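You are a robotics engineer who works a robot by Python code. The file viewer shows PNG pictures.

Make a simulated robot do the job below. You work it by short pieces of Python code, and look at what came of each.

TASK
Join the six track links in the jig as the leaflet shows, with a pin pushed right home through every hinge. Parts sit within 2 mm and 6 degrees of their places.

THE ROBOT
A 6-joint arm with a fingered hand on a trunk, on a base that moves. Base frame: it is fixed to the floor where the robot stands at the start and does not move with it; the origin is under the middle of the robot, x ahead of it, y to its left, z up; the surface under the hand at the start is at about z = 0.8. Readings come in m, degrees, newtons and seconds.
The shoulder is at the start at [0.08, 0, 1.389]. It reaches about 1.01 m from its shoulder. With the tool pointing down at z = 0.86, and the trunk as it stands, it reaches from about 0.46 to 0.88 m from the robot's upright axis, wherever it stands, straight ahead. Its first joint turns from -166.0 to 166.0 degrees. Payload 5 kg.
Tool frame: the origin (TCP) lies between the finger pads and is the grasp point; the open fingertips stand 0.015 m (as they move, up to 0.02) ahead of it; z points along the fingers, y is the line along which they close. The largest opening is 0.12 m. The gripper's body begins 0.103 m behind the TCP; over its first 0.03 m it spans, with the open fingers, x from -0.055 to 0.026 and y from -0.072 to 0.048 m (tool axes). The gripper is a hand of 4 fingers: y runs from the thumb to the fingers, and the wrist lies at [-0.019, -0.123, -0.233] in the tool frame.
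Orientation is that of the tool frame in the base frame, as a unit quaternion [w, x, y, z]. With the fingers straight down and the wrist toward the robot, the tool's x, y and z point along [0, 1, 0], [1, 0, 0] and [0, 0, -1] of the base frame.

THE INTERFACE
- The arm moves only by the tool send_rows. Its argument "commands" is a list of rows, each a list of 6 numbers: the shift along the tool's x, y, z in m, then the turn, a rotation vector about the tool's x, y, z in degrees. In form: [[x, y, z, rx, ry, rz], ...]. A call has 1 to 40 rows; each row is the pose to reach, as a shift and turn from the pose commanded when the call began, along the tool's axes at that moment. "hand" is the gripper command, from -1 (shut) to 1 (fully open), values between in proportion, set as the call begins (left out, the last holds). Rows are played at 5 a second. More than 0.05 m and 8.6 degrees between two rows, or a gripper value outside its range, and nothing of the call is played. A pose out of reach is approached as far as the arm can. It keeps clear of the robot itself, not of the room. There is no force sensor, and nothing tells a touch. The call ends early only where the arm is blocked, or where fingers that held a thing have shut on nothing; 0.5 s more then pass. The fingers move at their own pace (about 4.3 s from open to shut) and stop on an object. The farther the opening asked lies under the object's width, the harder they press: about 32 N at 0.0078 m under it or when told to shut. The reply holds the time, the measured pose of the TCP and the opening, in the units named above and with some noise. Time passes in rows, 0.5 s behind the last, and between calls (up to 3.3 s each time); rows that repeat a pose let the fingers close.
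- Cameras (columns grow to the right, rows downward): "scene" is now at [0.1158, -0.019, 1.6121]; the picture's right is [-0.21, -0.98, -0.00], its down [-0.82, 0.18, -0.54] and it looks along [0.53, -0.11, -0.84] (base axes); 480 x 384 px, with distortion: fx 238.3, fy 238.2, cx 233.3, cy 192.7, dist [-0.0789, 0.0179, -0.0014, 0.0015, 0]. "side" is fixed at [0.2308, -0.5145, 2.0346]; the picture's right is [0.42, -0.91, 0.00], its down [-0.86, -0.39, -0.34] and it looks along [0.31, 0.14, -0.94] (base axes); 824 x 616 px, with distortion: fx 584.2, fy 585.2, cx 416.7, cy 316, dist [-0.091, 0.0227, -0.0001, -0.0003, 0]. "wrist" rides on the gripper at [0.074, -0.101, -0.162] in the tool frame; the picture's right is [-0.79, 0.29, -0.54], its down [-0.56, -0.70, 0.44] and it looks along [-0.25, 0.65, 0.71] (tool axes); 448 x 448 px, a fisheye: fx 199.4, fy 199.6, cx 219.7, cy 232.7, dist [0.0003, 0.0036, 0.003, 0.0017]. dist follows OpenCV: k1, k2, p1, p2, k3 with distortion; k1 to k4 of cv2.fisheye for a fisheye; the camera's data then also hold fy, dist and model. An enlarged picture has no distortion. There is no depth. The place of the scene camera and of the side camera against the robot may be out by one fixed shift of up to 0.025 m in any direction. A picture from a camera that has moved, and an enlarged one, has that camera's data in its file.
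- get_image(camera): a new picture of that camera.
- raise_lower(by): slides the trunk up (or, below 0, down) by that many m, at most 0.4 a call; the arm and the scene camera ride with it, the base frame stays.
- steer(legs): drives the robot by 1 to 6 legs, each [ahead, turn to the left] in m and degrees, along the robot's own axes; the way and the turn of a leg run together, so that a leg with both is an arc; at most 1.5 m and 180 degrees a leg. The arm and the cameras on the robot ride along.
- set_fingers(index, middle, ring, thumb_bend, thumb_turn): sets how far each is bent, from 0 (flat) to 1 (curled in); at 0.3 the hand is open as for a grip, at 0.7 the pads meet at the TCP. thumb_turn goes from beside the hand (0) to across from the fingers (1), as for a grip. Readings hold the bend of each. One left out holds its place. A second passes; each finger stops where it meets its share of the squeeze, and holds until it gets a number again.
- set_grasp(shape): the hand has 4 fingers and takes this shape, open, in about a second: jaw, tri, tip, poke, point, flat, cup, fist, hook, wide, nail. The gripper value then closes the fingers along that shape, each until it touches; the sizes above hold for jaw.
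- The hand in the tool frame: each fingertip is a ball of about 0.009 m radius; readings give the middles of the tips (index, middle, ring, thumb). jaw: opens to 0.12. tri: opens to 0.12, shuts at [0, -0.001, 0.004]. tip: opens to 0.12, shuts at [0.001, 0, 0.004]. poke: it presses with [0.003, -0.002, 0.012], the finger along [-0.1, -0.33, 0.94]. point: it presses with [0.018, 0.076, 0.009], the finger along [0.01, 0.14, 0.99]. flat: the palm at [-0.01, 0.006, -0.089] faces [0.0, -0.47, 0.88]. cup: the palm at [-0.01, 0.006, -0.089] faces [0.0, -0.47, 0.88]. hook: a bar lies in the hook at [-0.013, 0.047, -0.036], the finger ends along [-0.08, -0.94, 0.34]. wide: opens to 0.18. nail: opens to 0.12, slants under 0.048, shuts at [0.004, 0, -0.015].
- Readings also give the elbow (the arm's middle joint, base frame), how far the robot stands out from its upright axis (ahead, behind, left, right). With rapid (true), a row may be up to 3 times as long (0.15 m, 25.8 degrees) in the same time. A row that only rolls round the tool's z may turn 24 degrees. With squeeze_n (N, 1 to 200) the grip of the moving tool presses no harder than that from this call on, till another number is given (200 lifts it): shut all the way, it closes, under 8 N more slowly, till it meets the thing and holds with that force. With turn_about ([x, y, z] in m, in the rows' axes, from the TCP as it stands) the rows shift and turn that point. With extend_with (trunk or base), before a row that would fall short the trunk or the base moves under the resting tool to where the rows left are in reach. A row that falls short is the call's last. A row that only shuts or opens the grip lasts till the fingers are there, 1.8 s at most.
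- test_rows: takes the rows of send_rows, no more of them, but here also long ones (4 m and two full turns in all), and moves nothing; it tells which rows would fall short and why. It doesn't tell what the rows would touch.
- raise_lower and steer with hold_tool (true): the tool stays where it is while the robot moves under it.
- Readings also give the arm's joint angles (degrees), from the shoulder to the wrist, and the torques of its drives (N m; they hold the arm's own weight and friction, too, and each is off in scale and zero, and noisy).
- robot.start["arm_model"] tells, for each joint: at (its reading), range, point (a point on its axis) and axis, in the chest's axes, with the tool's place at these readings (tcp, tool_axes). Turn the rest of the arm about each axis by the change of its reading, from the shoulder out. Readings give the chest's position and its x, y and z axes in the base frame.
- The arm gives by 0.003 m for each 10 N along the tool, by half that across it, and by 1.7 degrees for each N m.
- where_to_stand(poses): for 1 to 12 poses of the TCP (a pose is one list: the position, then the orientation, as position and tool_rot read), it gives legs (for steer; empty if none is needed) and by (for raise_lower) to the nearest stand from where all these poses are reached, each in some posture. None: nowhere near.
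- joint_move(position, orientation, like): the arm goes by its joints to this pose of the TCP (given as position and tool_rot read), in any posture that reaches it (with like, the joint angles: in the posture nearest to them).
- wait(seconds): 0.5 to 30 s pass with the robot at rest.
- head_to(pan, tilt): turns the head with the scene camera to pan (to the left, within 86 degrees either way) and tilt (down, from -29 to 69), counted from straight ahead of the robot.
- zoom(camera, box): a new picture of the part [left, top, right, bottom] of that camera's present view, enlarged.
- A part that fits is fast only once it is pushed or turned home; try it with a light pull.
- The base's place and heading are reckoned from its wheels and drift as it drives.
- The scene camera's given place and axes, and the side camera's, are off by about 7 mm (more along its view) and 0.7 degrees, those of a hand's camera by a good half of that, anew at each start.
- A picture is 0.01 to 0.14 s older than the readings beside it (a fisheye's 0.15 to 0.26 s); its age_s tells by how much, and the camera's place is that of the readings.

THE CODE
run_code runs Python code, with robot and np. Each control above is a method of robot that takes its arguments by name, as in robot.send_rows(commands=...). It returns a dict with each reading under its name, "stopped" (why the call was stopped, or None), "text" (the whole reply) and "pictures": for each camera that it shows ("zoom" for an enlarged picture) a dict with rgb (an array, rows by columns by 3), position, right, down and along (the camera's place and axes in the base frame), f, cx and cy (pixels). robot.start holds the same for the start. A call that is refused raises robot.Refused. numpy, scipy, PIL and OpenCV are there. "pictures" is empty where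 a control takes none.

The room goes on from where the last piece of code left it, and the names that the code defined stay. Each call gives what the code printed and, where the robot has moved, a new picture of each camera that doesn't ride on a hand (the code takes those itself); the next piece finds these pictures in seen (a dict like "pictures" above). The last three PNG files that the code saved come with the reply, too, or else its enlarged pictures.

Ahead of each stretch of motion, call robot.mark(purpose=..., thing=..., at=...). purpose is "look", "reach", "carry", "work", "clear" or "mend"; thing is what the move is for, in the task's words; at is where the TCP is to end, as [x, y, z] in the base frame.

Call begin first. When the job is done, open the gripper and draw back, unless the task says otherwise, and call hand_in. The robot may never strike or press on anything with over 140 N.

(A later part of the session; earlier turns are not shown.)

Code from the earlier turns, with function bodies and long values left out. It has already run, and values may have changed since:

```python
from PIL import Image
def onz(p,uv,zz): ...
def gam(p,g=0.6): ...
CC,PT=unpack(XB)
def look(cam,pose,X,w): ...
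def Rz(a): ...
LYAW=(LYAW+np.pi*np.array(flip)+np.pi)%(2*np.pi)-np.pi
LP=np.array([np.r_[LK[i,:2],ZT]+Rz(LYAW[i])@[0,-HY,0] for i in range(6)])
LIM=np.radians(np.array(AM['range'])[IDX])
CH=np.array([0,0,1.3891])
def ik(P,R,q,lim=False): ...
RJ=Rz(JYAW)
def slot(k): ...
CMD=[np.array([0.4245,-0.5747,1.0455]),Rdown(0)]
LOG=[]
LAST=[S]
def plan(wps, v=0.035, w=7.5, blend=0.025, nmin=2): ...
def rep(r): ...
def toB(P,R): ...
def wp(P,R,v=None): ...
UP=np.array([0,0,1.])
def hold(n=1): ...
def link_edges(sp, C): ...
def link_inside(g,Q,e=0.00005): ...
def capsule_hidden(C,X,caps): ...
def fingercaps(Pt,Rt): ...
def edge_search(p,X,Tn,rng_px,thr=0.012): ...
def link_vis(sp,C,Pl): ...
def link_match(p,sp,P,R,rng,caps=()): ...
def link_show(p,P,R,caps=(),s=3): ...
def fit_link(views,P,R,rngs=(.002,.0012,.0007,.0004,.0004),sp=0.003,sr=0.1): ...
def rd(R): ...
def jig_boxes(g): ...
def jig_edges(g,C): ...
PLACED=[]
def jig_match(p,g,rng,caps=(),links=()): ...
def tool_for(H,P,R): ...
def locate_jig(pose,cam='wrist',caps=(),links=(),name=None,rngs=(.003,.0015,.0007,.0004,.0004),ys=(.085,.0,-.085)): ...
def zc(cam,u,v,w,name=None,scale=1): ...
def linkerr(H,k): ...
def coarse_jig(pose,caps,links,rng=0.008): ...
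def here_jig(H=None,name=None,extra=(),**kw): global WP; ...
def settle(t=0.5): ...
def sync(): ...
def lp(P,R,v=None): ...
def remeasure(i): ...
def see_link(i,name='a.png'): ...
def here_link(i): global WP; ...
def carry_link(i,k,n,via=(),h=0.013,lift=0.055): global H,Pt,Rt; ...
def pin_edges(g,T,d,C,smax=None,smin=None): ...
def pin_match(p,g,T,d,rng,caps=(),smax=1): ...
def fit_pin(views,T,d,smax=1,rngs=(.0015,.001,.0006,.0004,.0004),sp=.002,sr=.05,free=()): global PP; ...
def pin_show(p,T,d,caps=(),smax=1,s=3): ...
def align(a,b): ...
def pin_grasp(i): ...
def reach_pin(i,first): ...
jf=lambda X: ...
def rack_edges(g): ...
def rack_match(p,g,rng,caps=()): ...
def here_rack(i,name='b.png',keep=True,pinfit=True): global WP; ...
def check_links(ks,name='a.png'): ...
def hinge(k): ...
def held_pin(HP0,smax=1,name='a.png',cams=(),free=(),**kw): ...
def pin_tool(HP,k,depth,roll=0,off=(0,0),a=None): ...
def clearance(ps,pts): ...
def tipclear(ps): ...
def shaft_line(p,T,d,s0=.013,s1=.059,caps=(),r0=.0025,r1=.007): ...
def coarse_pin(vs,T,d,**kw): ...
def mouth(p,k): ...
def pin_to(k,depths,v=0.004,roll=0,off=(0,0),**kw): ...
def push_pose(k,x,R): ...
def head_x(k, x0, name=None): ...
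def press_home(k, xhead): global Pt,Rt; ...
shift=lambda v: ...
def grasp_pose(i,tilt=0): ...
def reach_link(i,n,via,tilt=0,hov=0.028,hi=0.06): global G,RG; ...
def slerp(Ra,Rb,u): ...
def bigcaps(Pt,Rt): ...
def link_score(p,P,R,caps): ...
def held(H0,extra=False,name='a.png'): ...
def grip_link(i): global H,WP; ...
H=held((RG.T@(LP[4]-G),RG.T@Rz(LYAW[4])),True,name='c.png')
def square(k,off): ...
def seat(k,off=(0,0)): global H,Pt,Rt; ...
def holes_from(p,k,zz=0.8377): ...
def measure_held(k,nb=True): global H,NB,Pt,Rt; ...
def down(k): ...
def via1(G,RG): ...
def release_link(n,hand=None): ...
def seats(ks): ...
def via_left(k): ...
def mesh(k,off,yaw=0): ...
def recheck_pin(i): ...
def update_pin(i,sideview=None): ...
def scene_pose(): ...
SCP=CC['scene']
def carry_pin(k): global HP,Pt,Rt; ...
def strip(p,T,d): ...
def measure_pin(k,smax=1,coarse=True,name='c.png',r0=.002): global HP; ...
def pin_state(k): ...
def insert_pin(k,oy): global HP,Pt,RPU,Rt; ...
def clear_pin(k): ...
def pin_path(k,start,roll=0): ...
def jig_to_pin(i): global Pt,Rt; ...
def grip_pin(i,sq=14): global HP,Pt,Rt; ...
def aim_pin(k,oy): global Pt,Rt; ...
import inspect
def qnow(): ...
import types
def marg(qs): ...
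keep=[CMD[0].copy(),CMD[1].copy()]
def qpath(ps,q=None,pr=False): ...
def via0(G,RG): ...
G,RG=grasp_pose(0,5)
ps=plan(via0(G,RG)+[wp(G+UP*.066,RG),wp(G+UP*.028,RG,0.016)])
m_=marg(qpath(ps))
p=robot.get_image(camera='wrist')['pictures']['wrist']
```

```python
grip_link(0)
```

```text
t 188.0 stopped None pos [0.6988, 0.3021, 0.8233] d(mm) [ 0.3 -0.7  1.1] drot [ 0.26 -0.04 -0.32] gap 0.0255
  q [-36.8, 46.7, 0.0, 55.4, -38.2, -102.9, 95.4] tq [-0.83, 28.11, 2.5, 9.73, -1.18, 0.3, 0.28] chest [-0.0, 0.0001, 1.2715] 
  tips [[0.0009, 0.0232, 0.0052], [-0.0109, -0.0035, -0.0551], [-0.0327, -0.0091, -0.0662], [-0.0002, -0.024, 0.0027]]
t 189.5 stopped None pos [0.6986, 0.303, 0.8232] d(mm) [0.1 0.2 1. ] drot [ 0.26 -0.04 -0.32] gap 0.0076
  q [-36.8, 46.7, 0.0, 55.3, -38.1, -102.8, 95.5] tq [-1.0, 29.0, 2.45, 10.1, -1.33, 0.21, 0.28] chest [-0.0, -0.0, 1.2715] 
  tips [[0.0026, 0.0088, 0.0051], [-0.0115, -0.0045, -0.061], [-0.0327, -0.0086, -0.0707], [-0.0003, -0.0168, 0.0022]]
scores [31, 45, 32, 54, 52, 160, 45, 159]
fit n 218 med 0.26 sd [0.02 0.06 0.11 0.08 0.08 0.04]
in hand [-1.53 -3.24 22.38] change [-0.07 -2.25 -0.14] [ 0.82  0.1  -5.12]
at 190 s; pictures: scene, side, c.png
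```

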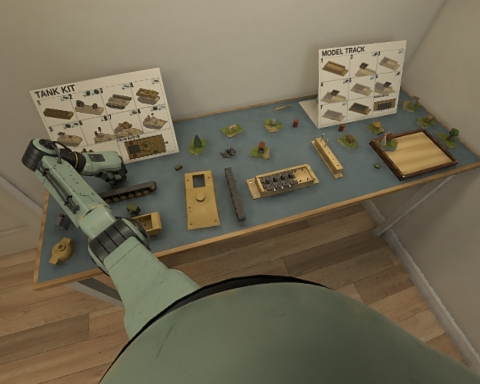

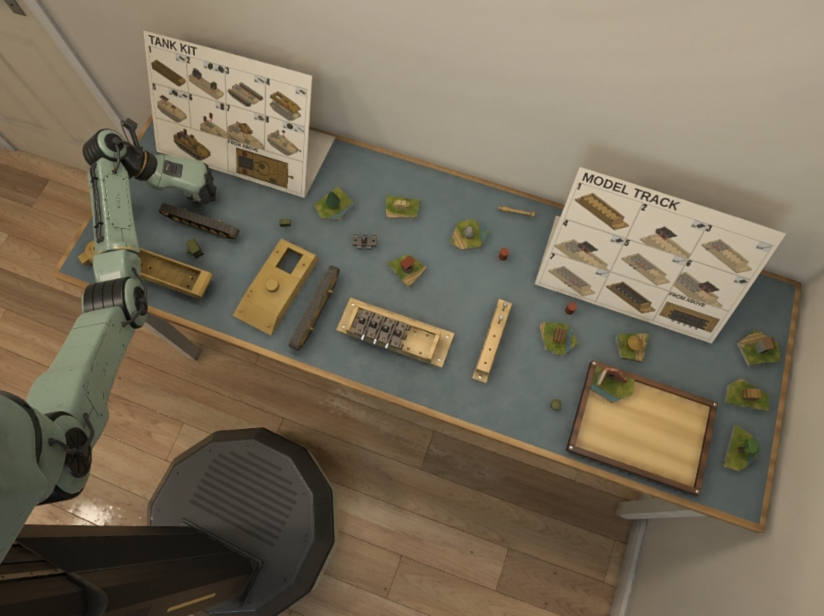

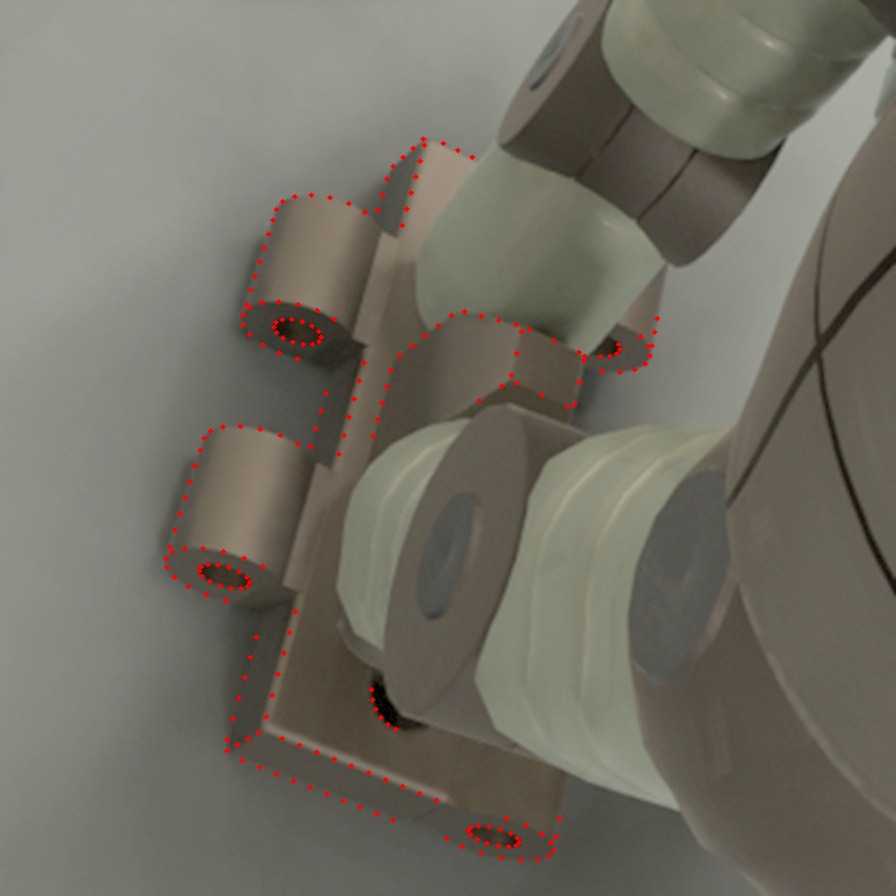

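```python
GP,RP=tool_for(H,slot(4),RJ)
ps=plan([(CMD[0]+UP*0.07,CMD[1],0.02)]+via_left(4)+[wp(GP+UP*0.032-RJ[:,1]*0.006,RP),wp(GP+UP*0.0122,RP,0.008)]); m_=marg(qpath(ps)); print(m_); assert m_.min()>=2
seats(range(4))
carry_link(0,4,5,via=via_left(4),lift=0.07,h=0.0122)
```

```text
[12. 10.  8.  6.  5.  4.  4.  5.  6.  7.  8. 10. 11. 12. 13. 13. 13. 14. 13. 13. 12. 12. 13. 14. 15. 16. 16.]
slot 0 hole-peg mm [[0.37, 0.09000000000000001], [0.33999999999999997, 0.09]]
slot 1 hole-peg mm [[0.38, 0.43], [0.37, 0.42]]
slot 2 hole-peg mm [[0.37, 0.42], [0.33, 0.44]]
slot 3 hole-peg mm [[0.09000000000000001, 0.27], [0.049999999999999996, 0.16999999999999998]]
test 27 every row is in reach
fingertips at the last pose, as now bent (base frame): [[0.581, -0.319, 0.865], [0.568, -0.337, 0.929], [0.563, -0.36, 0.937], [0.556, -0.32, 0.866]]
t 195.3 stopped None pos [0.5717, -0.3213, 0.869] d(mm) [-0.5 -0.7  0.2] drot [-0.18 -0.14 -0.24] gap 0.0056
  q [44.2, 26.5, 0.0, 100.5, 27.9, -98.9, -29.9] tq [-1.17, 22.76, 2.64, 10.32, 0.95, 1.24, 0.23] chest [0.0001, -0.0002, 1.2715] 
  tips [[0.0026, 0.0088, 0.0051], [-0.0112, -0.002, -0.0692], [-0.0329, -0.0049, -0.0777], [-0.0003, -0.0168, 0.0022]]
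coarse [16.9886 -0.0003  0.0004]
jig fit n 302 med 0.46 sd [0.33 0.18 0.15 0.04 0.09 0.02]
 toolV [ 0.5746 -0.3248  0.8647] err mm [0.76 0.75 0.05] deg [-0.22  0.26 -0.09]
scores [183, 74, 183]
fit n 227 med 0.26 sd [0.05 0.03 0.1  0.09 0.07 0.04]
in hand [-1.83 -3.29 22.47] change [-0.29 -0.05  0.09] [ 1.58 -0.91  2.18]
link vs slot (mm, jig axes) [ 0.62  0.34 12.15] deg [-0.9   2.12 -2.14]
slot 3 hole [0.21 0.2 ] peg [0.13 0.05]
slot 3 hole [0.12 0.15] peg [-0.01  0.16]
at 196 s; pictures: scene, side, a.png
```

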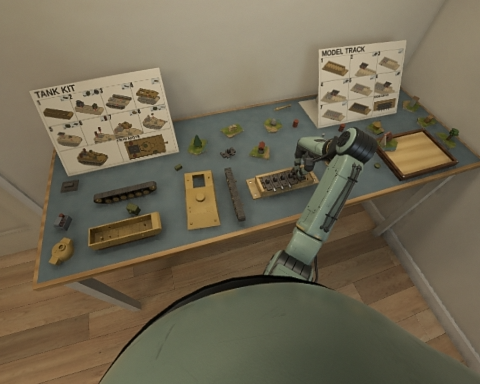

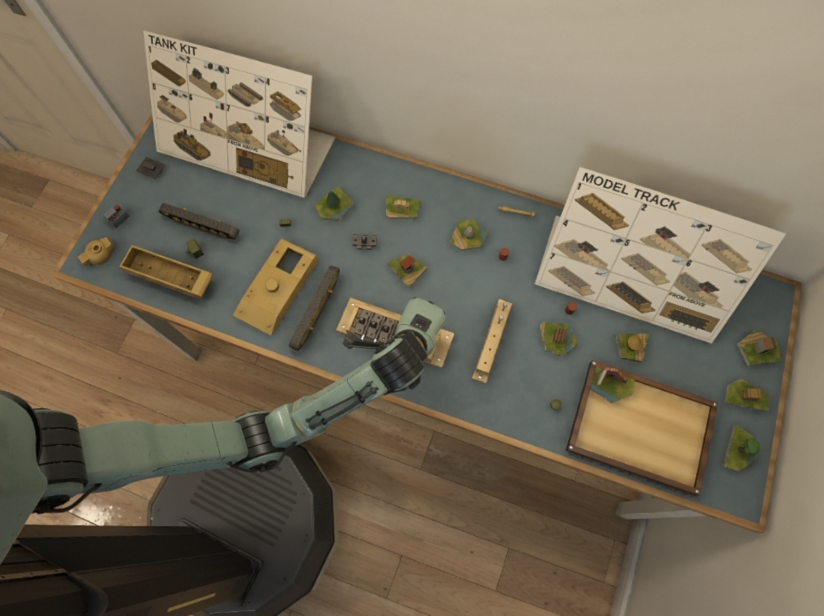

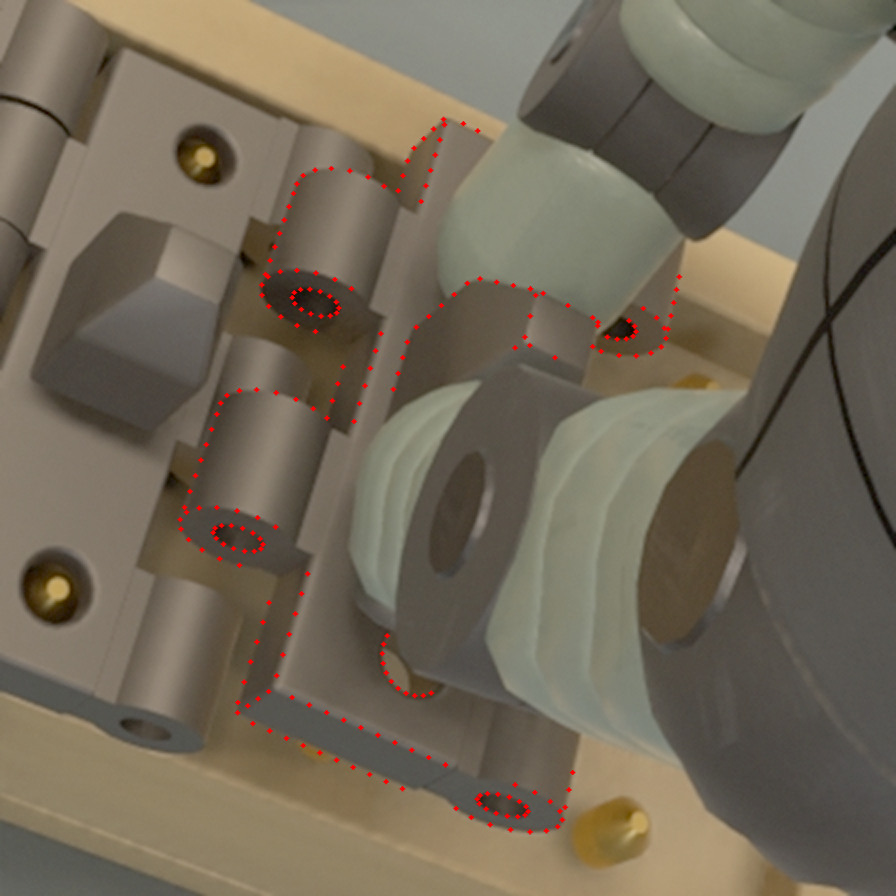

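```python
off=(0.0001,0.0001)
print(square(4,off))
```

```text
t 196.7 stopped None pos [0.5706, -0.3218, 0.8685] d(mm) [-0.3 -0.6  1. ] drot [0.17 0.15 0.23] gap 0.007
  q [45.6, 26.5, 0.0, 99.3, 31.7, -98.5, -32.2] tq [-0.78, 22.33, 2.46, 10.56, 1.2, 1.27, 0.22] chest [0.0002, -0.0004, 1.2715] 
  tips [[0.0021, 0.0095, 0.0048], [-0.0112, -0.002, -0.0692], [-0.0329, -0.0049, -0.0777], [-0.0003, -0.0146, 0.0027]]
coarse [16.6898 -0.001   0.0004]
jig fit n 306 med 0.3 sd [0.28 0.18 0.14 0.03 0.08 0.02]
 toolV [ 0.5732 -0.3254  0.8636] err mm [0.64 0.71 0.25] deg [0.09 0.44 0.22]
scores [183, 185, 184]
fit n 226 med 0.25 sd [0.06 0.03 0.1  0.09 0.07 0.04]
in hand [-1.79 -3.3  22.49] change [ 0.04 -0.01  0.02] [0.01 0.1  0.01]
link vs slot (mm, jig axes) [-0.09  0.22 10.99] deg [0.43 0.16 0.31]
slot 3 hole [0.24 0.09] peg [ 0.11 -0.06]
slot 3 hole [0.16 0.08] peg [0.02 0.06]
(np.float64(0.0002235125568115001), np.float64(0.5537065866691718))
at 197 s; pictures: scene, side, a.png
```

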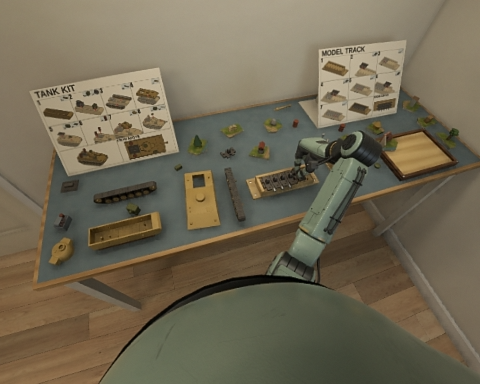

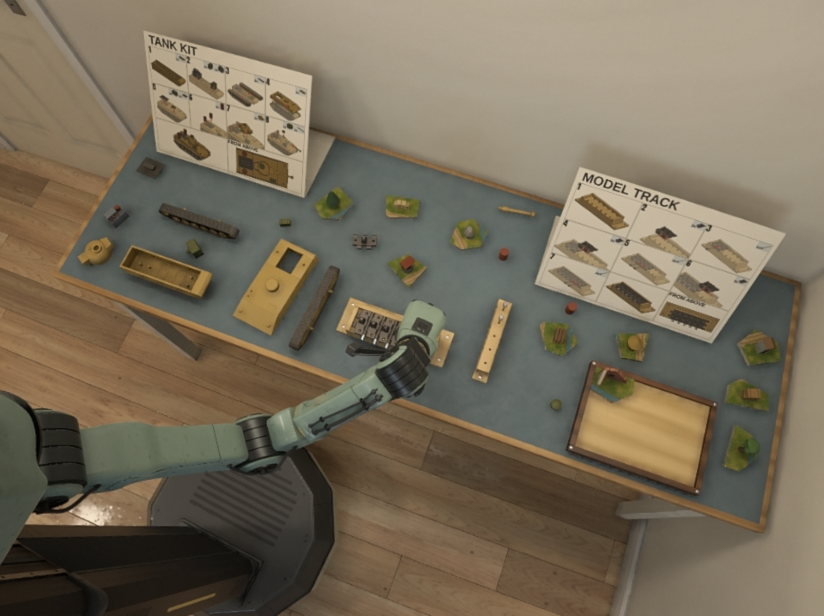

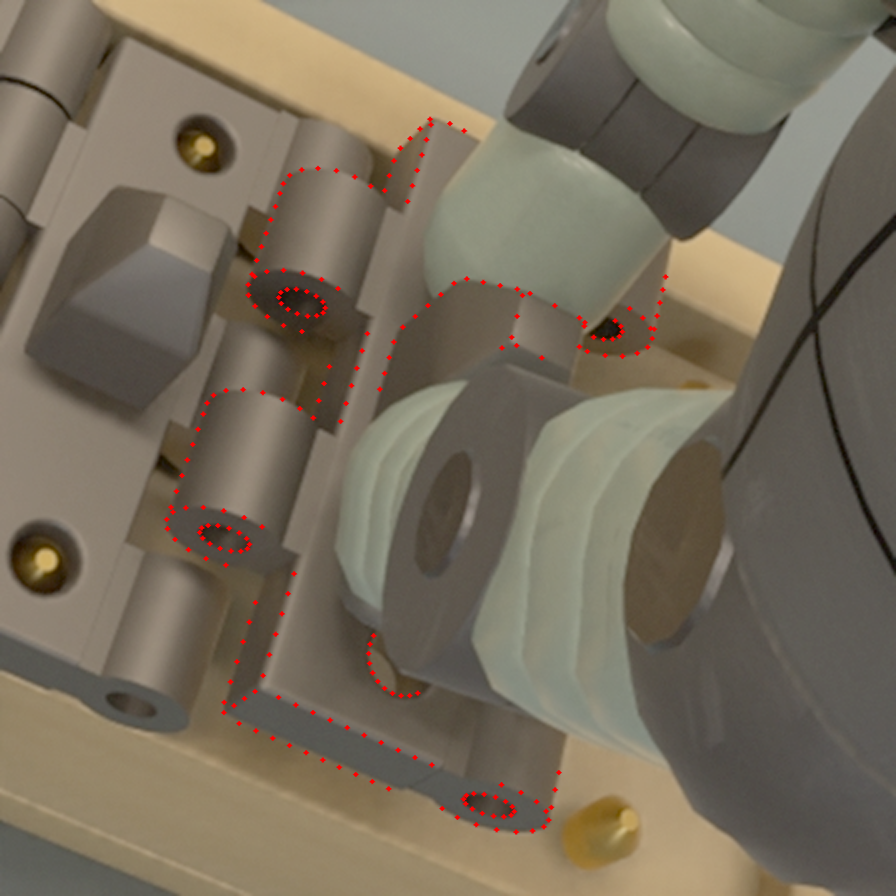

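```python
if mesh(4,(0.00013,0.0001)): down(4)
else: print('NOT MESHED')
```

```text
t 198.3 stopped None pos [0.5722, -0.3216, 0.8641] d(mm) [ 1.2 -0.4  1. ] drot [-0.14 -0.04  0.03] gap 0.007
  q [45.5, 25.8, 0.0, 99.7, 31.1, -97.4, -32.4] tq [-1.06, 21.99, 2.4, 10.67, 1.12, 1.25, 0.28] chest [0.0002, -0.0004, 1.2715] 
  tips [[0.0021, 0.0095, 0.0048], [-0.0112, -0.002, -0.0692], [-0.0329, -0.0049, -0.0777], [-0.0003, -0.0146, 0.0027]]
coarse [15.8381 -0.0003  0.0004]
jig fit n 300 med 0.28 sd [0.28 0.18 0.14 0.04 0.08 0.02]
 toolV [ 0.5736 -0.3254  0.8592] err mm [0.88 0.66 0.21] deg [-0.1   0.33  0.01]
scores [168, 169, 169]
fit n 215 med 0.26 sd [0.06 0.03 0.1  0.08 0.07 0.04]
in hand [-1.73 -3.37 22.37] change [ 0.06 -0.08 -0.12] [ 0.03 -0.09  0.05]
link vs slot (mm, jig axes) [0.33 0.02 6.67] deg [-0.28 -0.05 -0.26]
t 200.0 stopped None pos [0.5714, -0.3232, 0.858] d(mm) [ 0.4 -2.   2.1] drot [-0.14 -0.04  0.03] gap 0.0072
  q [45.5, 25.4, 0.0, 99.1, 31.1, -96.6, -32.9] tq [-1.02, 20.77, 2.44, 9.64, 0.81, 1.3, 0.18] chest [-0.0001, -0.0001, 1.2715] 
  tips [[0.0024, 0.0088, 0.0052], [-0.0112, -0.002, -0.0692], [-0.0329, -0.0049, -0.0777], [0.0014, -0.0158, 0.0027]]
coarse [14.4859 -0.0003  0.0004]
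jig fit n 271 med 0.27 sd [0.28 0.18 0.17 0.04 0.08 0.02]
 toolV [ 0.5736 -0.3257  0.8528] err mm [0.9  0.34 1.11] deg [-0.11  0.47  0.07]
scores [118, 119, 119]
fit n 190 med 0.28 sd [0.06 0.04 0.11 0.09 0.08 0.04]
in hand [-1.48 -3.46 22.45] change [ 0.25 -0.08  0.08] [ 0.43  0.35 -0.21]
link vs slot (mm, jig axes) [ 0.17 -0.05  0.25] deg [0.08 0.47 0.06]
at 201 s; pictures: scene, side, a.png
```

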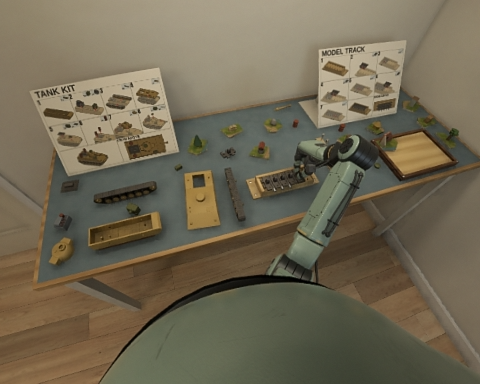

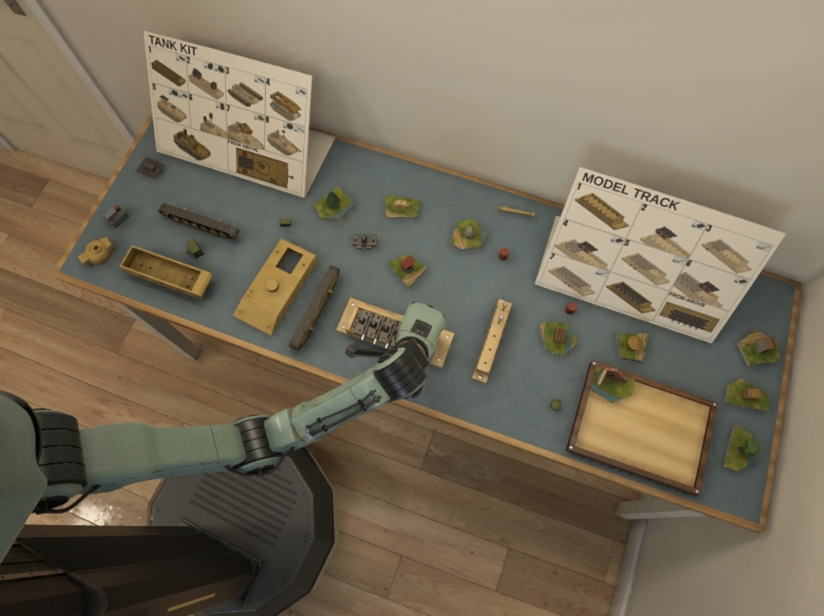

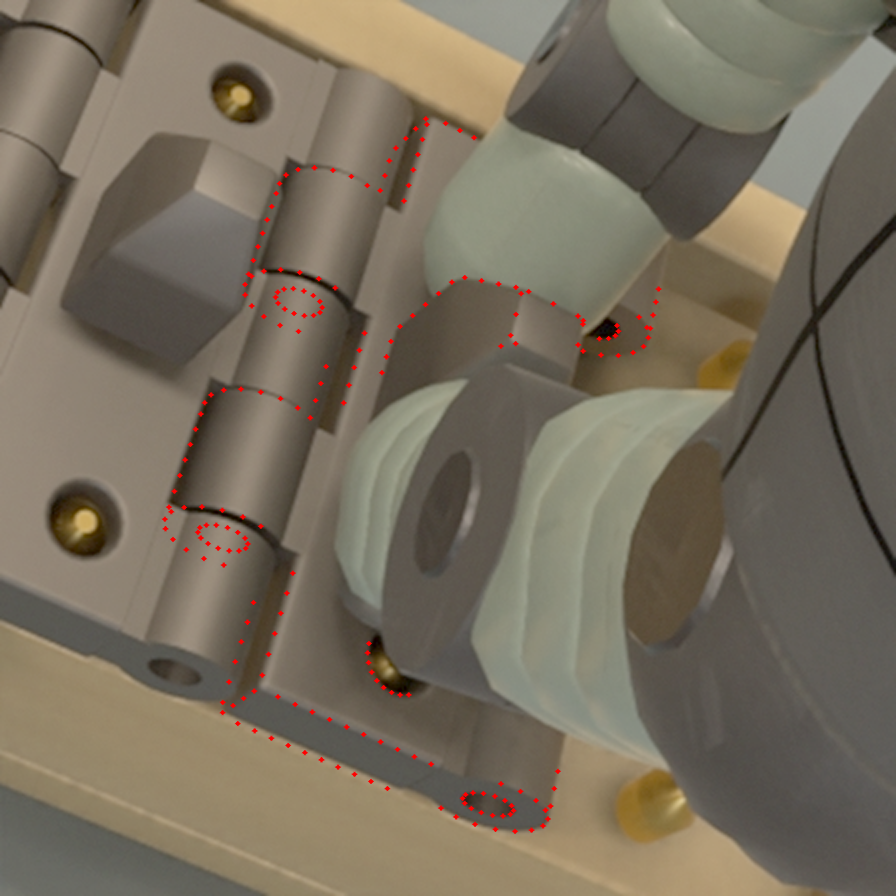

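```python
keep=[CMD[0].copy(),CMD[1].copy()]
for tl in(-18,-22,-25,-28,-32):
  for u in (None,):
    CMD[0],CMD[1]=keep[0].copy(),keep[1].copy()
    G,RG=grasp_pose(2,tl); a=CMD[0]+UP*0.034; b=toB(G+UP*.066,RG)[0]
    ps=plan([(a,CMD[1],0.016),wp(G+UP*.062,RG),wp(G+UP*.028,RG,0.016),wp(G,RG)])
    qs=qpath(ps); print(tl,'out',marg(qs),np.degrees(qs[-1]).round())
    CMD[0],CMD[1]=ps[-1]; Hh=(RG.T@(LP[2]-G),RG.T@Rz(LYAW[2])); GP,RP=tool_for(Hh,slot(5),RJ)
    ps=plan([(CMD[0]+UP*.07,CMD[1],.02),wp(GP+UP*0.046+RJ[:,1]*0.008,RP),wp(GP+UP*0.032-RJ[:,1]*0.006,RP),wp(GP+UP*.012,RP,0.008),wp(GP,RP)])
    qs=qpath(ps,qs[-1]); print(tl,'back',marg(qs),np.degrees(qs[-1]).round())
CMD[0],CMD[1]=keep
```

```text
-18 out [18. 17. 15. 14. 14. 13. 13. 12. 11. 10.  9.  8.  7.  6.  5.  4.  4.  5.  6.  9. 12. 13.] [  20.   59.   30.   39. -102. -134.]
-18 back [12. 10.  7.  5.  3.  3.  4.  5.  6.  7.  9. 10. 12. 13. 15. 16. 17. 18. 19. 21. 22. 23. 25. 26.] [ 40.  21. 107.  14. -89. -45.]
-22 out [18. 17. 15. 15. 14. 14. 14. 13. 13. 12. 11. 10.  9.  8.  6.  6.  5.  5.  5.  6.  9. 11. 12.] [  21.   55.   38.   41. -103. -134.]
-22 back [11. 10.  7.  5.  4.  4.  5.  6.  8. 10. 11. 13. 14. 16. 17. 18. 19. 20. 21. 23. 25. 26. 27. 28.] [ 38.  19. 109.  11. -87. -46.]
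-25 out [18. 17. 15. 15. 15. 15. 14. 14. 13. 13. 12. 11. 10.  9.  8.  7.  6.  5.  6.  7.  9. 11. 12.] [  22.   52.   42.   43. -103. -135.]
-25 back [11. 10.  7.  6.  5.  5.  6.  8. 10. 11. 13. 15. 16. 18. 19. 20. 21. 22. 23. 25. 26. 28. 29. 30.] [ 37.  18. 110.   8. -85. -47.]
-28 out [18. 17. 15. 15. 15. 15. 15. 15. 14. 14. 13. 12. 11. 10.  9.  8.  7.  6.  6.  7.  9. 11. 12.] [  23.   50.   46.   45. -103. -136.]
-28 back [12. 10.  8.  6.  5.  6.  8.  9. 11. 13. 15. 17. 18. 20. 21. 22. 23. 24. 25. 27. 28. 30. 31. 32.] [ 36.  17. 111.   6. -83. -48.]
-32 out [18. 17. 15. 15. 15. 16. 16. 16. 15. 15. 14. 13. 12. 11. 10.  9.  8.  7.  7.  8. 10. 12. 13.] [  24.   48.   50.   48. -102. -137.]
-32 back [12. 11.  9.  7.  7.  8. 10. 12. 14. 16. 18. 19. 21. 23. 24. 26. 26. 27. 28. 30. 31. 33. 34. 35.] [ 34.  15. 112.   2. -80. -49.]
at 201 s; pictures: none, as the robot has not moved
```

```python
PLACED.append(4); release_link(5)
reach_link(2,6,via1,tilt=-22,hi=0.062)
p=robot.get_image(camera='wrist')['pictures']['wrist']; Image.fromarray(p['rgb']).resize((896,896)).save('b.png')
```

```text
t 202.8 stopped None pos [0.5706, -0.3215, 0.8571] d(mm) [-0.4 -0.3  1.2] drot [ 0.03  0.13 -0.12] gap 0.0274
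  q [45.5, 25.3, 0.0, 99.2, 31.0, -96.7, -32.9] tq [-1.91, 21.46, 2.53, 10.41, 1.29, 1.76, 0.27] chest [-0.0002, 0.0001, 1.2711] 
  tips [[0.0013, 0.0233, 0.005], [-0.0116, -0.0048, -0.0566], [-0.0326, -0.008, -0.066], [0.0005, -0.027, 0.0047]]
link 2 [(True, array([-0.04, -0.01,  0.  ])), (True, array([-0.02, -0.01,  0.  ]))]
test 22 every row is in reach
fingertips at the last pose, as now bent (base frame): [[0.741, -0.091, 0.846], [0.741, -0.121, 0.908], [0.757, -0.118, 0.925], [0.76, -0.138, 0.848]]
t 207.6 stopped None pos [0.7497, -0.1128, 0.8512] d(mm) [1.2 0.1 0.3] drot [ 0.24  0.06 -0.19] gap 0.0265
  q [21.4, 54.7, 0.0, 42.7, 42.5, -106.4, -130.9] tq [-1.29, 30.15, 2.64, 9.79, 1.37, -0.14, 0.3] chest [-0.0003, -0.0003, 1.2716] 
  tips [[0.0013, 0.0233, 0.005], [-0.0116, -0.0048, -0.0566], [-0.0326, -0.008, -0.066], [-0.0006, -0.0239, 0.0035]]
fit n 354 med 0.41 sd [0.05 0.08 0.09 0.06 0.07 0.04]
link 2 off [-0.38 -0.66  0.08] [-0.33  0.07  0.09]
hover err [ 0.38  0.66 -0.08]
at 208 s; pictures: scene, side, a.png, b.png
```

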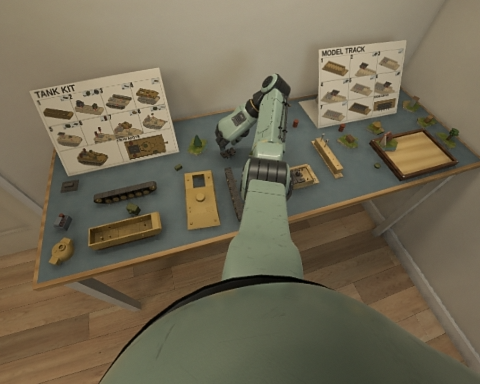

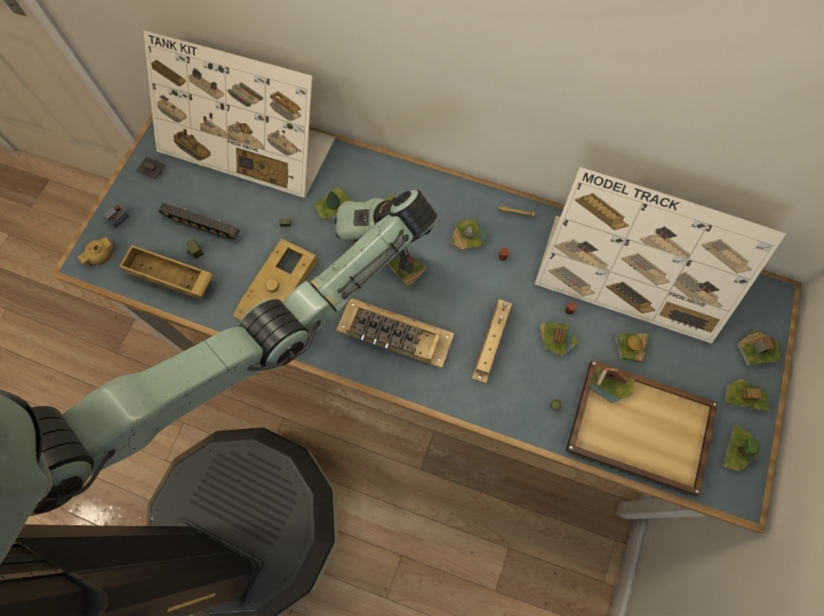

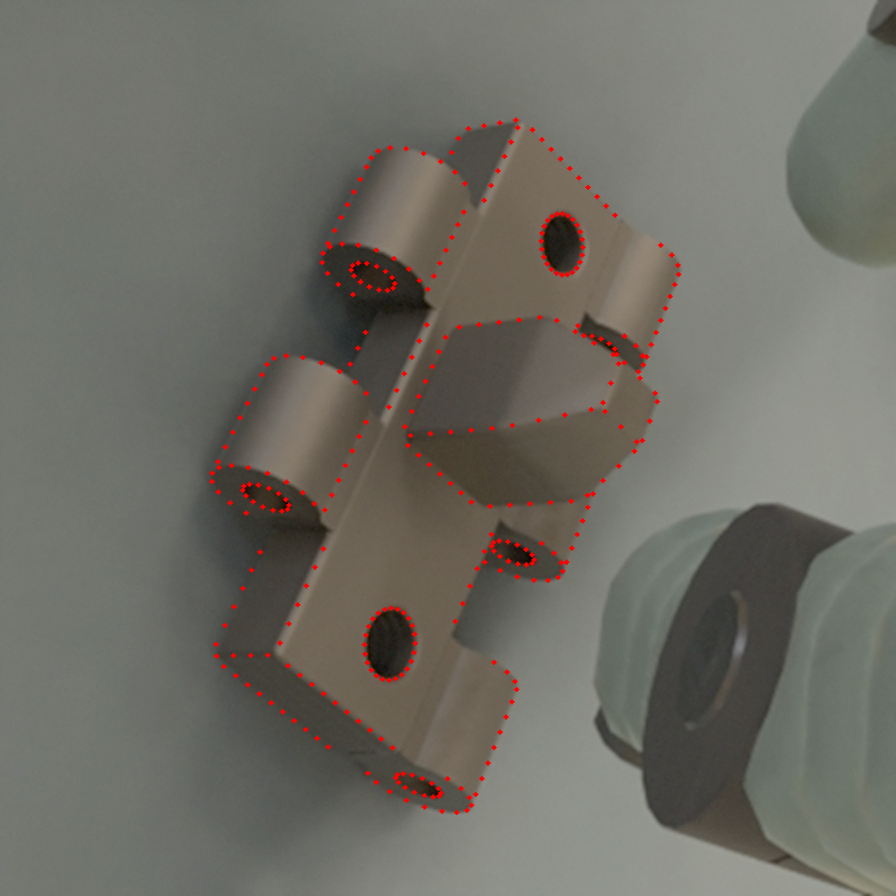

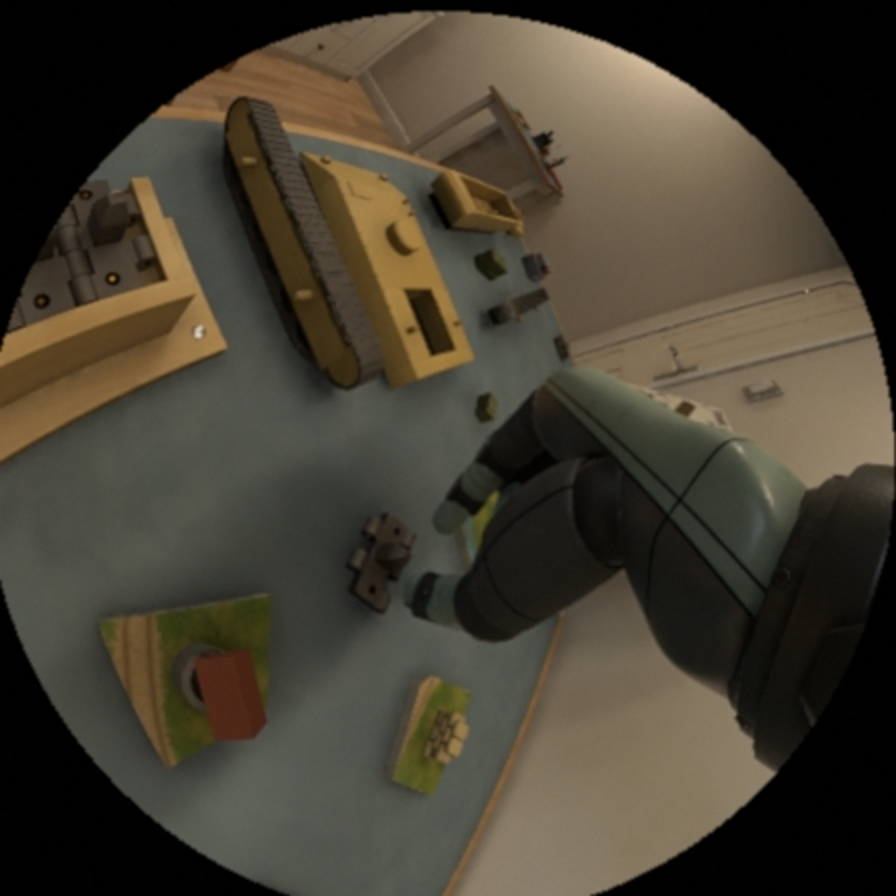

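```python
seats([3,4])
grip_link(2)
```

```text
slot 3 hole-peg mm [[0.24, 0.19999999999999998], [0.23000000000000004, 0.23000000000000004]]
slot 4 hole-peg mm [[0.35, 0.19], [0.35, -0.16]]
t 209.4 stopped None pos [0.7476, -0.1147, 0.8245] d(mm) [-0.5 -1.1  1.5] drot [ 0.24  0.06 -0.19] gap 0.0265
  q [21.5, 54.7, 0.0, 38.2, 41.7, -103.1, -134.1] tq [-1.53, 29.66, 2.37, 9.47, 1.24, -0.12, 0.24] chest [-0.0005, -0.0004, 1.2716] 
  tips [[0.0013, 0.0233, 0.005], [-0.0116, -0.0048, -0.0566], [-0.0326, -0.008, -0.066], [-0.0006, -0.0239, 0.0035]]
t 210.9 stopped None pos [0.7481, -0.1157, 0.8231] d(mm) [-0.  -2.1  0.1] drot [ 0.24  0.06 -0.19] gap 0.0092
  q [21.5, 54.7, 0.0, 38.1, 41.7, -103.0, -134.2] tq [-0.75, 30.13, 2.68, 9.7, 1.24, -0.24, 0.35] chest [-0.0004, -0.0003, 1.2716] 
  tips [[0.0025, 0.0138, 0.0053], [-0.0106, -0.0035, -0.0627], [-0.033, -0.0084, -0.0708], [-0.0003, -0.016, 0.0041]]
scores [60, 128, 133, 131, 132, 130, 48, 43]
fit n 228 med 0.52 sd [0.06 0.08 0.08 0.12 0.12 0.07]
in hand [ 6.84 -2.12 21.63] change [-0.3  -1.14 -0.06] [ 0.9   0.32 -0.04]
at 211 s; pictures: scene, side, c.png
```

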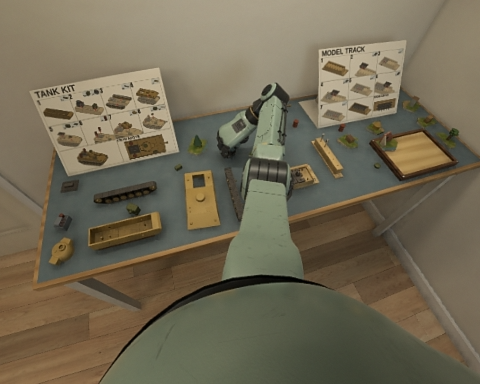

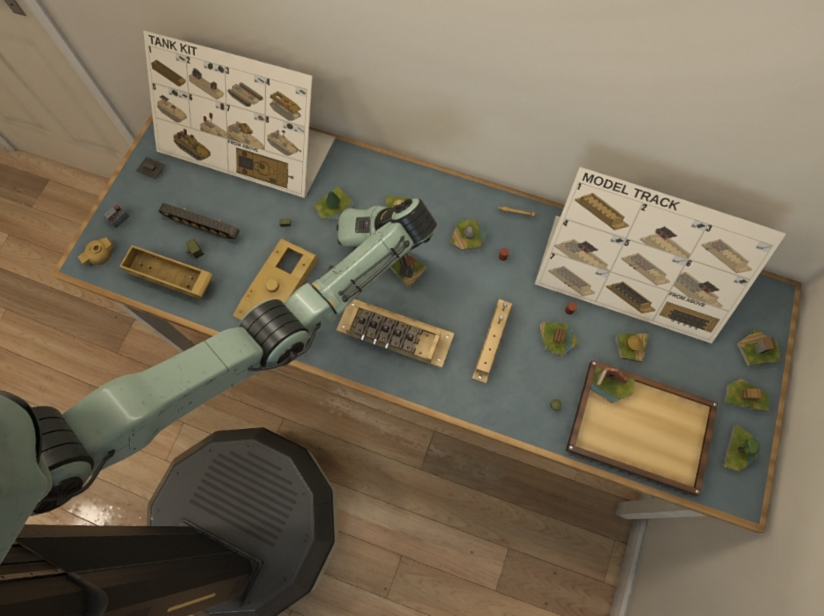

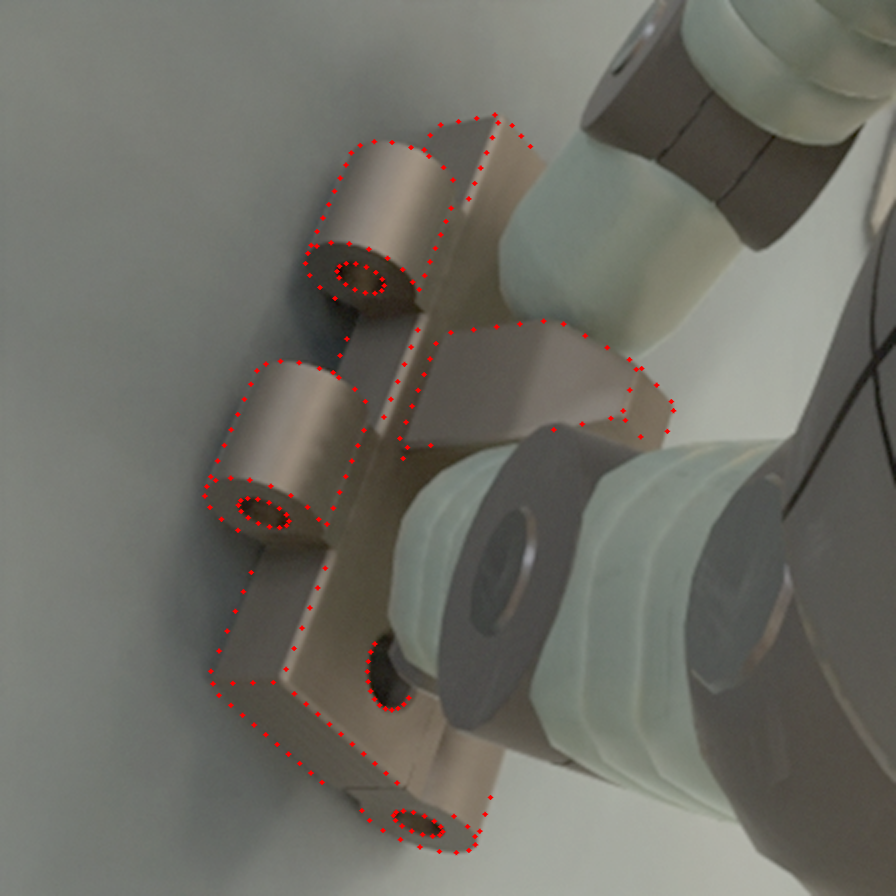

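```python
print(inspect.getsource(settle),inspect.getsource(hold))
settle(); rep(LAST[0])
H=held(H,True,name='c.png')
```

```text
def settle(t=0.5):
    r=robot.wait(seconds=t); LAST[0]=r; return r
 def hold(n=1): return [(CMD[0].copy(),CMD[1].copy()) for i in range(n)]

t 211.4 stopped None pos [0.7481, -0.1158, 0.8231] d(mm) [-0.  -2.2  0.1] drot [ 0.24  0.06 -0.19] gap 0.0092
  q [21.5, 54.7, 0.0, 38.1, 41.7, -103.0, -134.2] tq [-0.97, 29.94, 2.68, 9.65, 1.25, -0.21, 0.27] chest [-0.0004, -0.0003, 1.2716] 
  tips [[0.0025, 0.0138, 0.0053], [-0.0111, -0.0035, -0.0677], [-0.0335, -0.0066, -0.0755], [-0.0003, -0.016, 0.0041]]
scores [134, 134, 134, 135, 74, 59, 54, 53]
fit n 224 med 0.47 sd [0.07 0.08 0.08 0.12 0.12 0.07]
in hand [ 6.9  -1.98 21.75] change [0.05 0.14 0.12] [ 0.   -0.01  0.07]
at 211 s; pictures: scene, side, c.png
```

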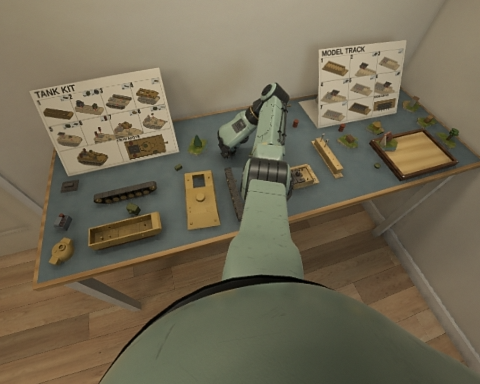

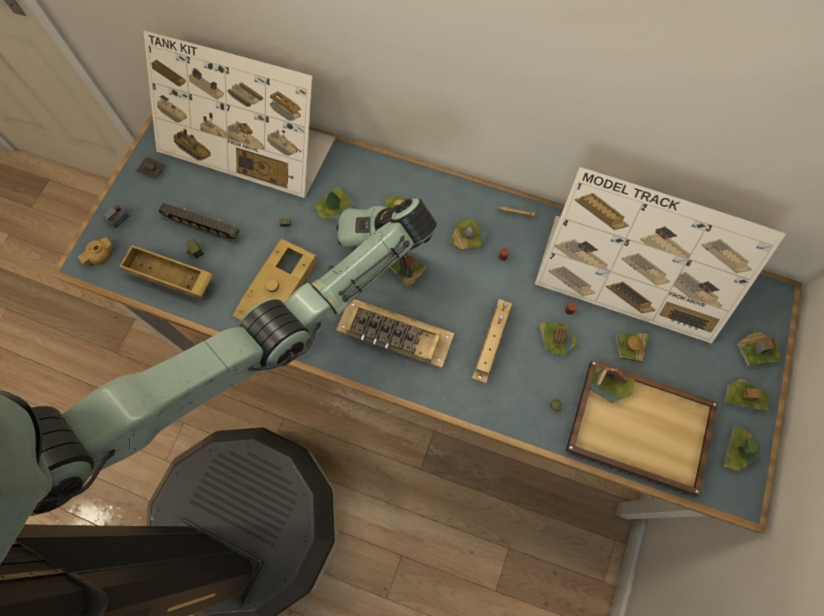

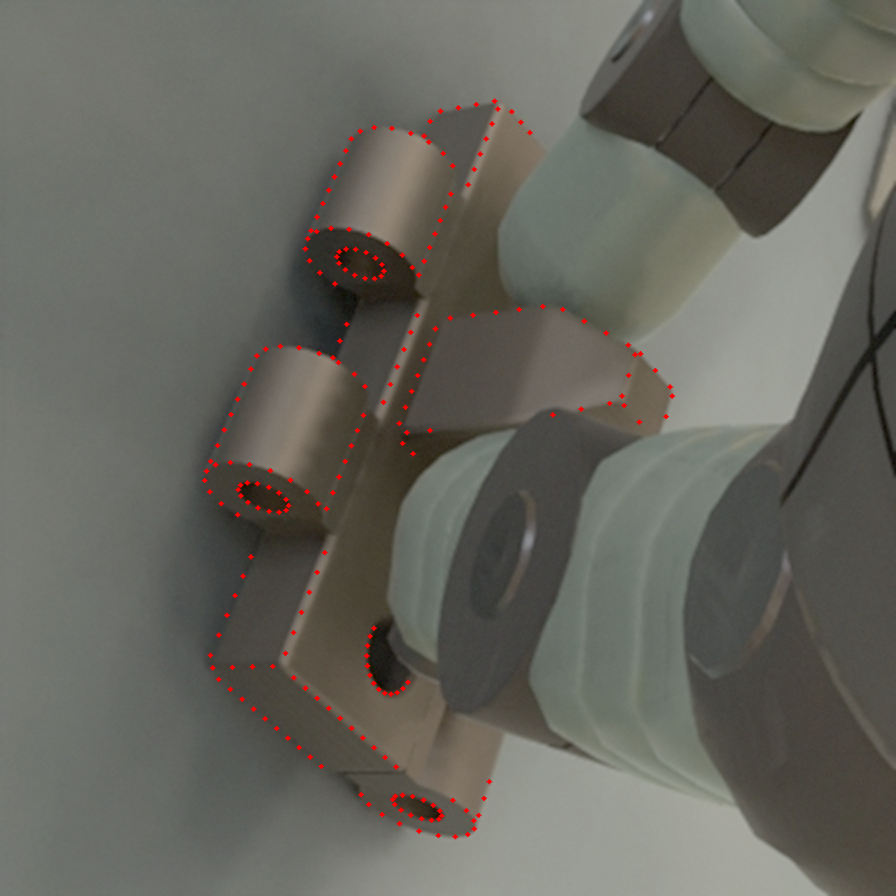

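```python
for c_,R_,r_ in LOG:
    if 0.004<r_['finger_gap']<0.013: print(r_['time_s'],r_['finger_gap'],r_['fingertips'][0],r_['fingertips'][3],r_['bend'])
p=look('scene',CC['scene'],LP[2]+UP*.015,40)
Image.fromarray(np.array(gam(p,.6)['rgb']) if isinstance(gam(p,.6),dict) else np.array(gam(p,.6))).resize((1000,800)).save('a.png')
```

```text
8.4 0.0083 [0.0029, 0.0127, 0.0051] [-0.0005, -0.0132, 0.0029] [0.67, 0.96, 0.98, 0.67, 1.0]
15.4 0.0075 [0.0029, 0.0127, 0.0051] [-0.0005, -0.0132, 0.0029] [0.67, 1.0, 1.0, 0.67, 1.0]
16.9 0.0075 [0.0029, 0.0127, 0.0051] [0.0006, -0.0136, 0.0028] [0.67, 1.0, 1.0, 0.67, 1.0]
18.6 0.0075 [0.0029, 0.0127, 0.0051] [0.0006, -0.0136, 0.0028] [0.67, 1.0, 1.0, 0.67, 1.0]
31.8 0.0088 [0.0022, 0.0127, 0.0044] [0.0006, -0.0119, 0.0033] [0.67, 0.97, 0.98, 0.68, 1.0]
34.7 0.0088 [0.0018, 0.0137, 0.0041] [0.0006, -0.0119, 0.0033] [0.67, 1.0, 1.0, 0.68, 1.0]
36.8 0.0088 [0.0018, 0.0137, 0.0041] [0.0006, -0.0119, 0.0033] [0.67, 1.0, 1.0, 0.68, 1.0]
45.4 0.0051 [0.0021, 0.01, 0.0051] [0.0001, -0.0133, 0.0036] [0.68, 0.97, 0.98, 0.67, 1.0]
56.9 0.005 [0.0021, 0.01, 0.0051] [0.0, -0.0138, 0.0031] [0.68, 1.0, 1.0, 0.67, 1.0]
59.3 0.005 [0.0021, 0.01, 0.0051] [0.0, -0.0138, 0.0031] [0.68, 1.0, 1.0, 0.67, 1.0]
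73.5 0.0047 [0.0016, 0.0121, 0.0045] [-0.0002, -0.0133, 0.004] [0.67, 0.95, 0.97, 0.68, 1.0]
74.7 0.0047 [0.0018, 0.0106, 0.0049] [0.0003, -0.0131, 0.0039] [0.67, 0.95, 0.97, 0.68, 1.0]
76.3 0.0047 [0.0035, 0.0112, 0.0046] [0.0002, -0.0147, 0.0041] [0.67, 0.95, 0.97, 0.68, 1.0]
77.9 0.0121 [0.0022, 0.0157, 0.0058] [0.0009, -0.0187, 0.0041] [0.63, 0.93, 0.95, 0.65, 1.0]
78.8 0.0121 [0.0022, 0.0157, 0.0058] [0.0009, -0.0187, 0.0041] [0.63, 0.93, 0.95, 0.65, 1.0]
91.1 0.006 [0.0018, 0.0098, 0.0046] [-0.0005, -0.0148, 0.0029] [0.68, 0.97, 0.99, 0.67, 1.0]
95.0 0.0062 [0.0031, 0.0094, 0.0047] [0.0013, -0.0142, 0.0034] [0.68, 1.0, 1.0, 0.67, 1.0]
96.2 0.0062 [0.0031, 0.0094, 0.0047] [0.0013, -0.0142, 0.0034] [0.68, 1.0, 1.0, 0.67, 1.0]
98.0 0.0059 [0.0034, 0.0114, 0.005] [0.0003, -0.0133, 0.0032] [0.68, 1.0, 1.0, 0.67, 1.0]
100.1 0.0059 [0.0028, 0.0101, 0.0049] [0.0024, -0.0152, 0.0032] [0.68, 1.0, 1.0, 0.67, 1.0]
102.1 0.0059 [0.0028, 0.0101, 0.0049] [0.0024, -0.0152, 0.0032] [0.68, 1.0, 1.0, 0.67, 1.0]
103.5 0.0056 [0.003, 0.0112, 0.0051] [0.0008, -0.0156, 0.0033] [0.68, 1.0, 1.0, 0.67, 1.0]
105.2 0.0056 [0.0026, 0.0103, 0.0047] [0.0008, -0.0156, 0.0033] [0.68, 1.0, 1.0, 0.67, 1.0]
114.9 0.0082 [0.0029, 0.0112, 0.0049] [0.0003, -0.0147, 0.0025] [0.68, 0.96, 0.98, 0.67, 1.0]
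119.7 0.0081 [0.0029, 0.0112, 0.0049] [-0.0008, -0.0139, 0.0025] [0.68, 1.0, 1.0, 0.67, 1.0]
121.0 0.0093 [0.0029, 0.0112, 0.0049] [0.0013, -0.0142, 0.0031] [0.68, 1.0, 1.0, 0.66, 1.0]
122.7 0.0093 [0.0029, 0.0112, 0.0049] [0.0013, -0.0142, 0.0031] [0.68, 1.0, 1.0, 0.66, 1.0]
124.4 0.009 [0.0029, 0.0112, 0.0049] [0.0013, -0.0142, 0.0031] [0.68, 1.0, 1.0, 0.66, 1.0]
133.0 0.0047 [0.0026, 0.012, 0.005] [0.0005, -0.0116, 0.0028] [0.68, 0.96, 0.98, 0.69, 1.0]
138.9 0.0044 [0.0034, 0.0107, 0.0043] [0.0002, -0.0108, 0.0033] [0.68, 1.0, 1.0, 0.69, 1.0]
140.5 0.0044 [0.0034, 0.0107, 0.0043] [0.0002, -0.0108, 0.0033] [0.68, 1.0, 1.0, 0.69, 1.0]
142.0 0.0044 [0.0034, 0.0107, 0.0043] [0.0002, -0.0108, 0.0033] [0.68, 1.0, 1.0, 0.69, 1.0]
144.9 0.0044 [0.0034, 0.0107, 0.0043] [0.0018, -0.0105, 0.0042] [0.68, 1.0, 1.0, 0.69, 1.0]
189.5 0.0076 [0.0026, 0.0088, 0.0051] [-0.0003, -0.0168, 0.0022] [0.69, 0.96, 0.98, 0.66, 1.0]
195.3 0.0056 [0.0026, 0.0088, 0.0051] [-0.0003, -0.0168, 0.0022] [0.68, 1.0, 1.0, 0.66, 1.0]
196.7 0.007 [0.0021, 0.0095, 0.0048] [-0.0003, -0.0146, 0.0027] [0.68, 1.0, 1.0, 0.66, 1.0]
198.3 0.007 [0.0021, 0.0095, 0.0048] [-0.0003, -0.0146, 0.0027] [0.68, 1.0, 1.0, 0.66, 1.0]
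200.0 0.0072 [0.0024, 0.0088, 0.0052] [0.0014, -0.0158, 0.0027] [0.68, 1.0, 1.0, 0.66, 1.0]
210.9 0.0092 [0.0025, 0.0138, 0.0053] [-0.0003, -0.016, 0.0041] [0.65, 0.96, 0.98, 0.66, 1.0]
at 211 s; pictures: a.png
```

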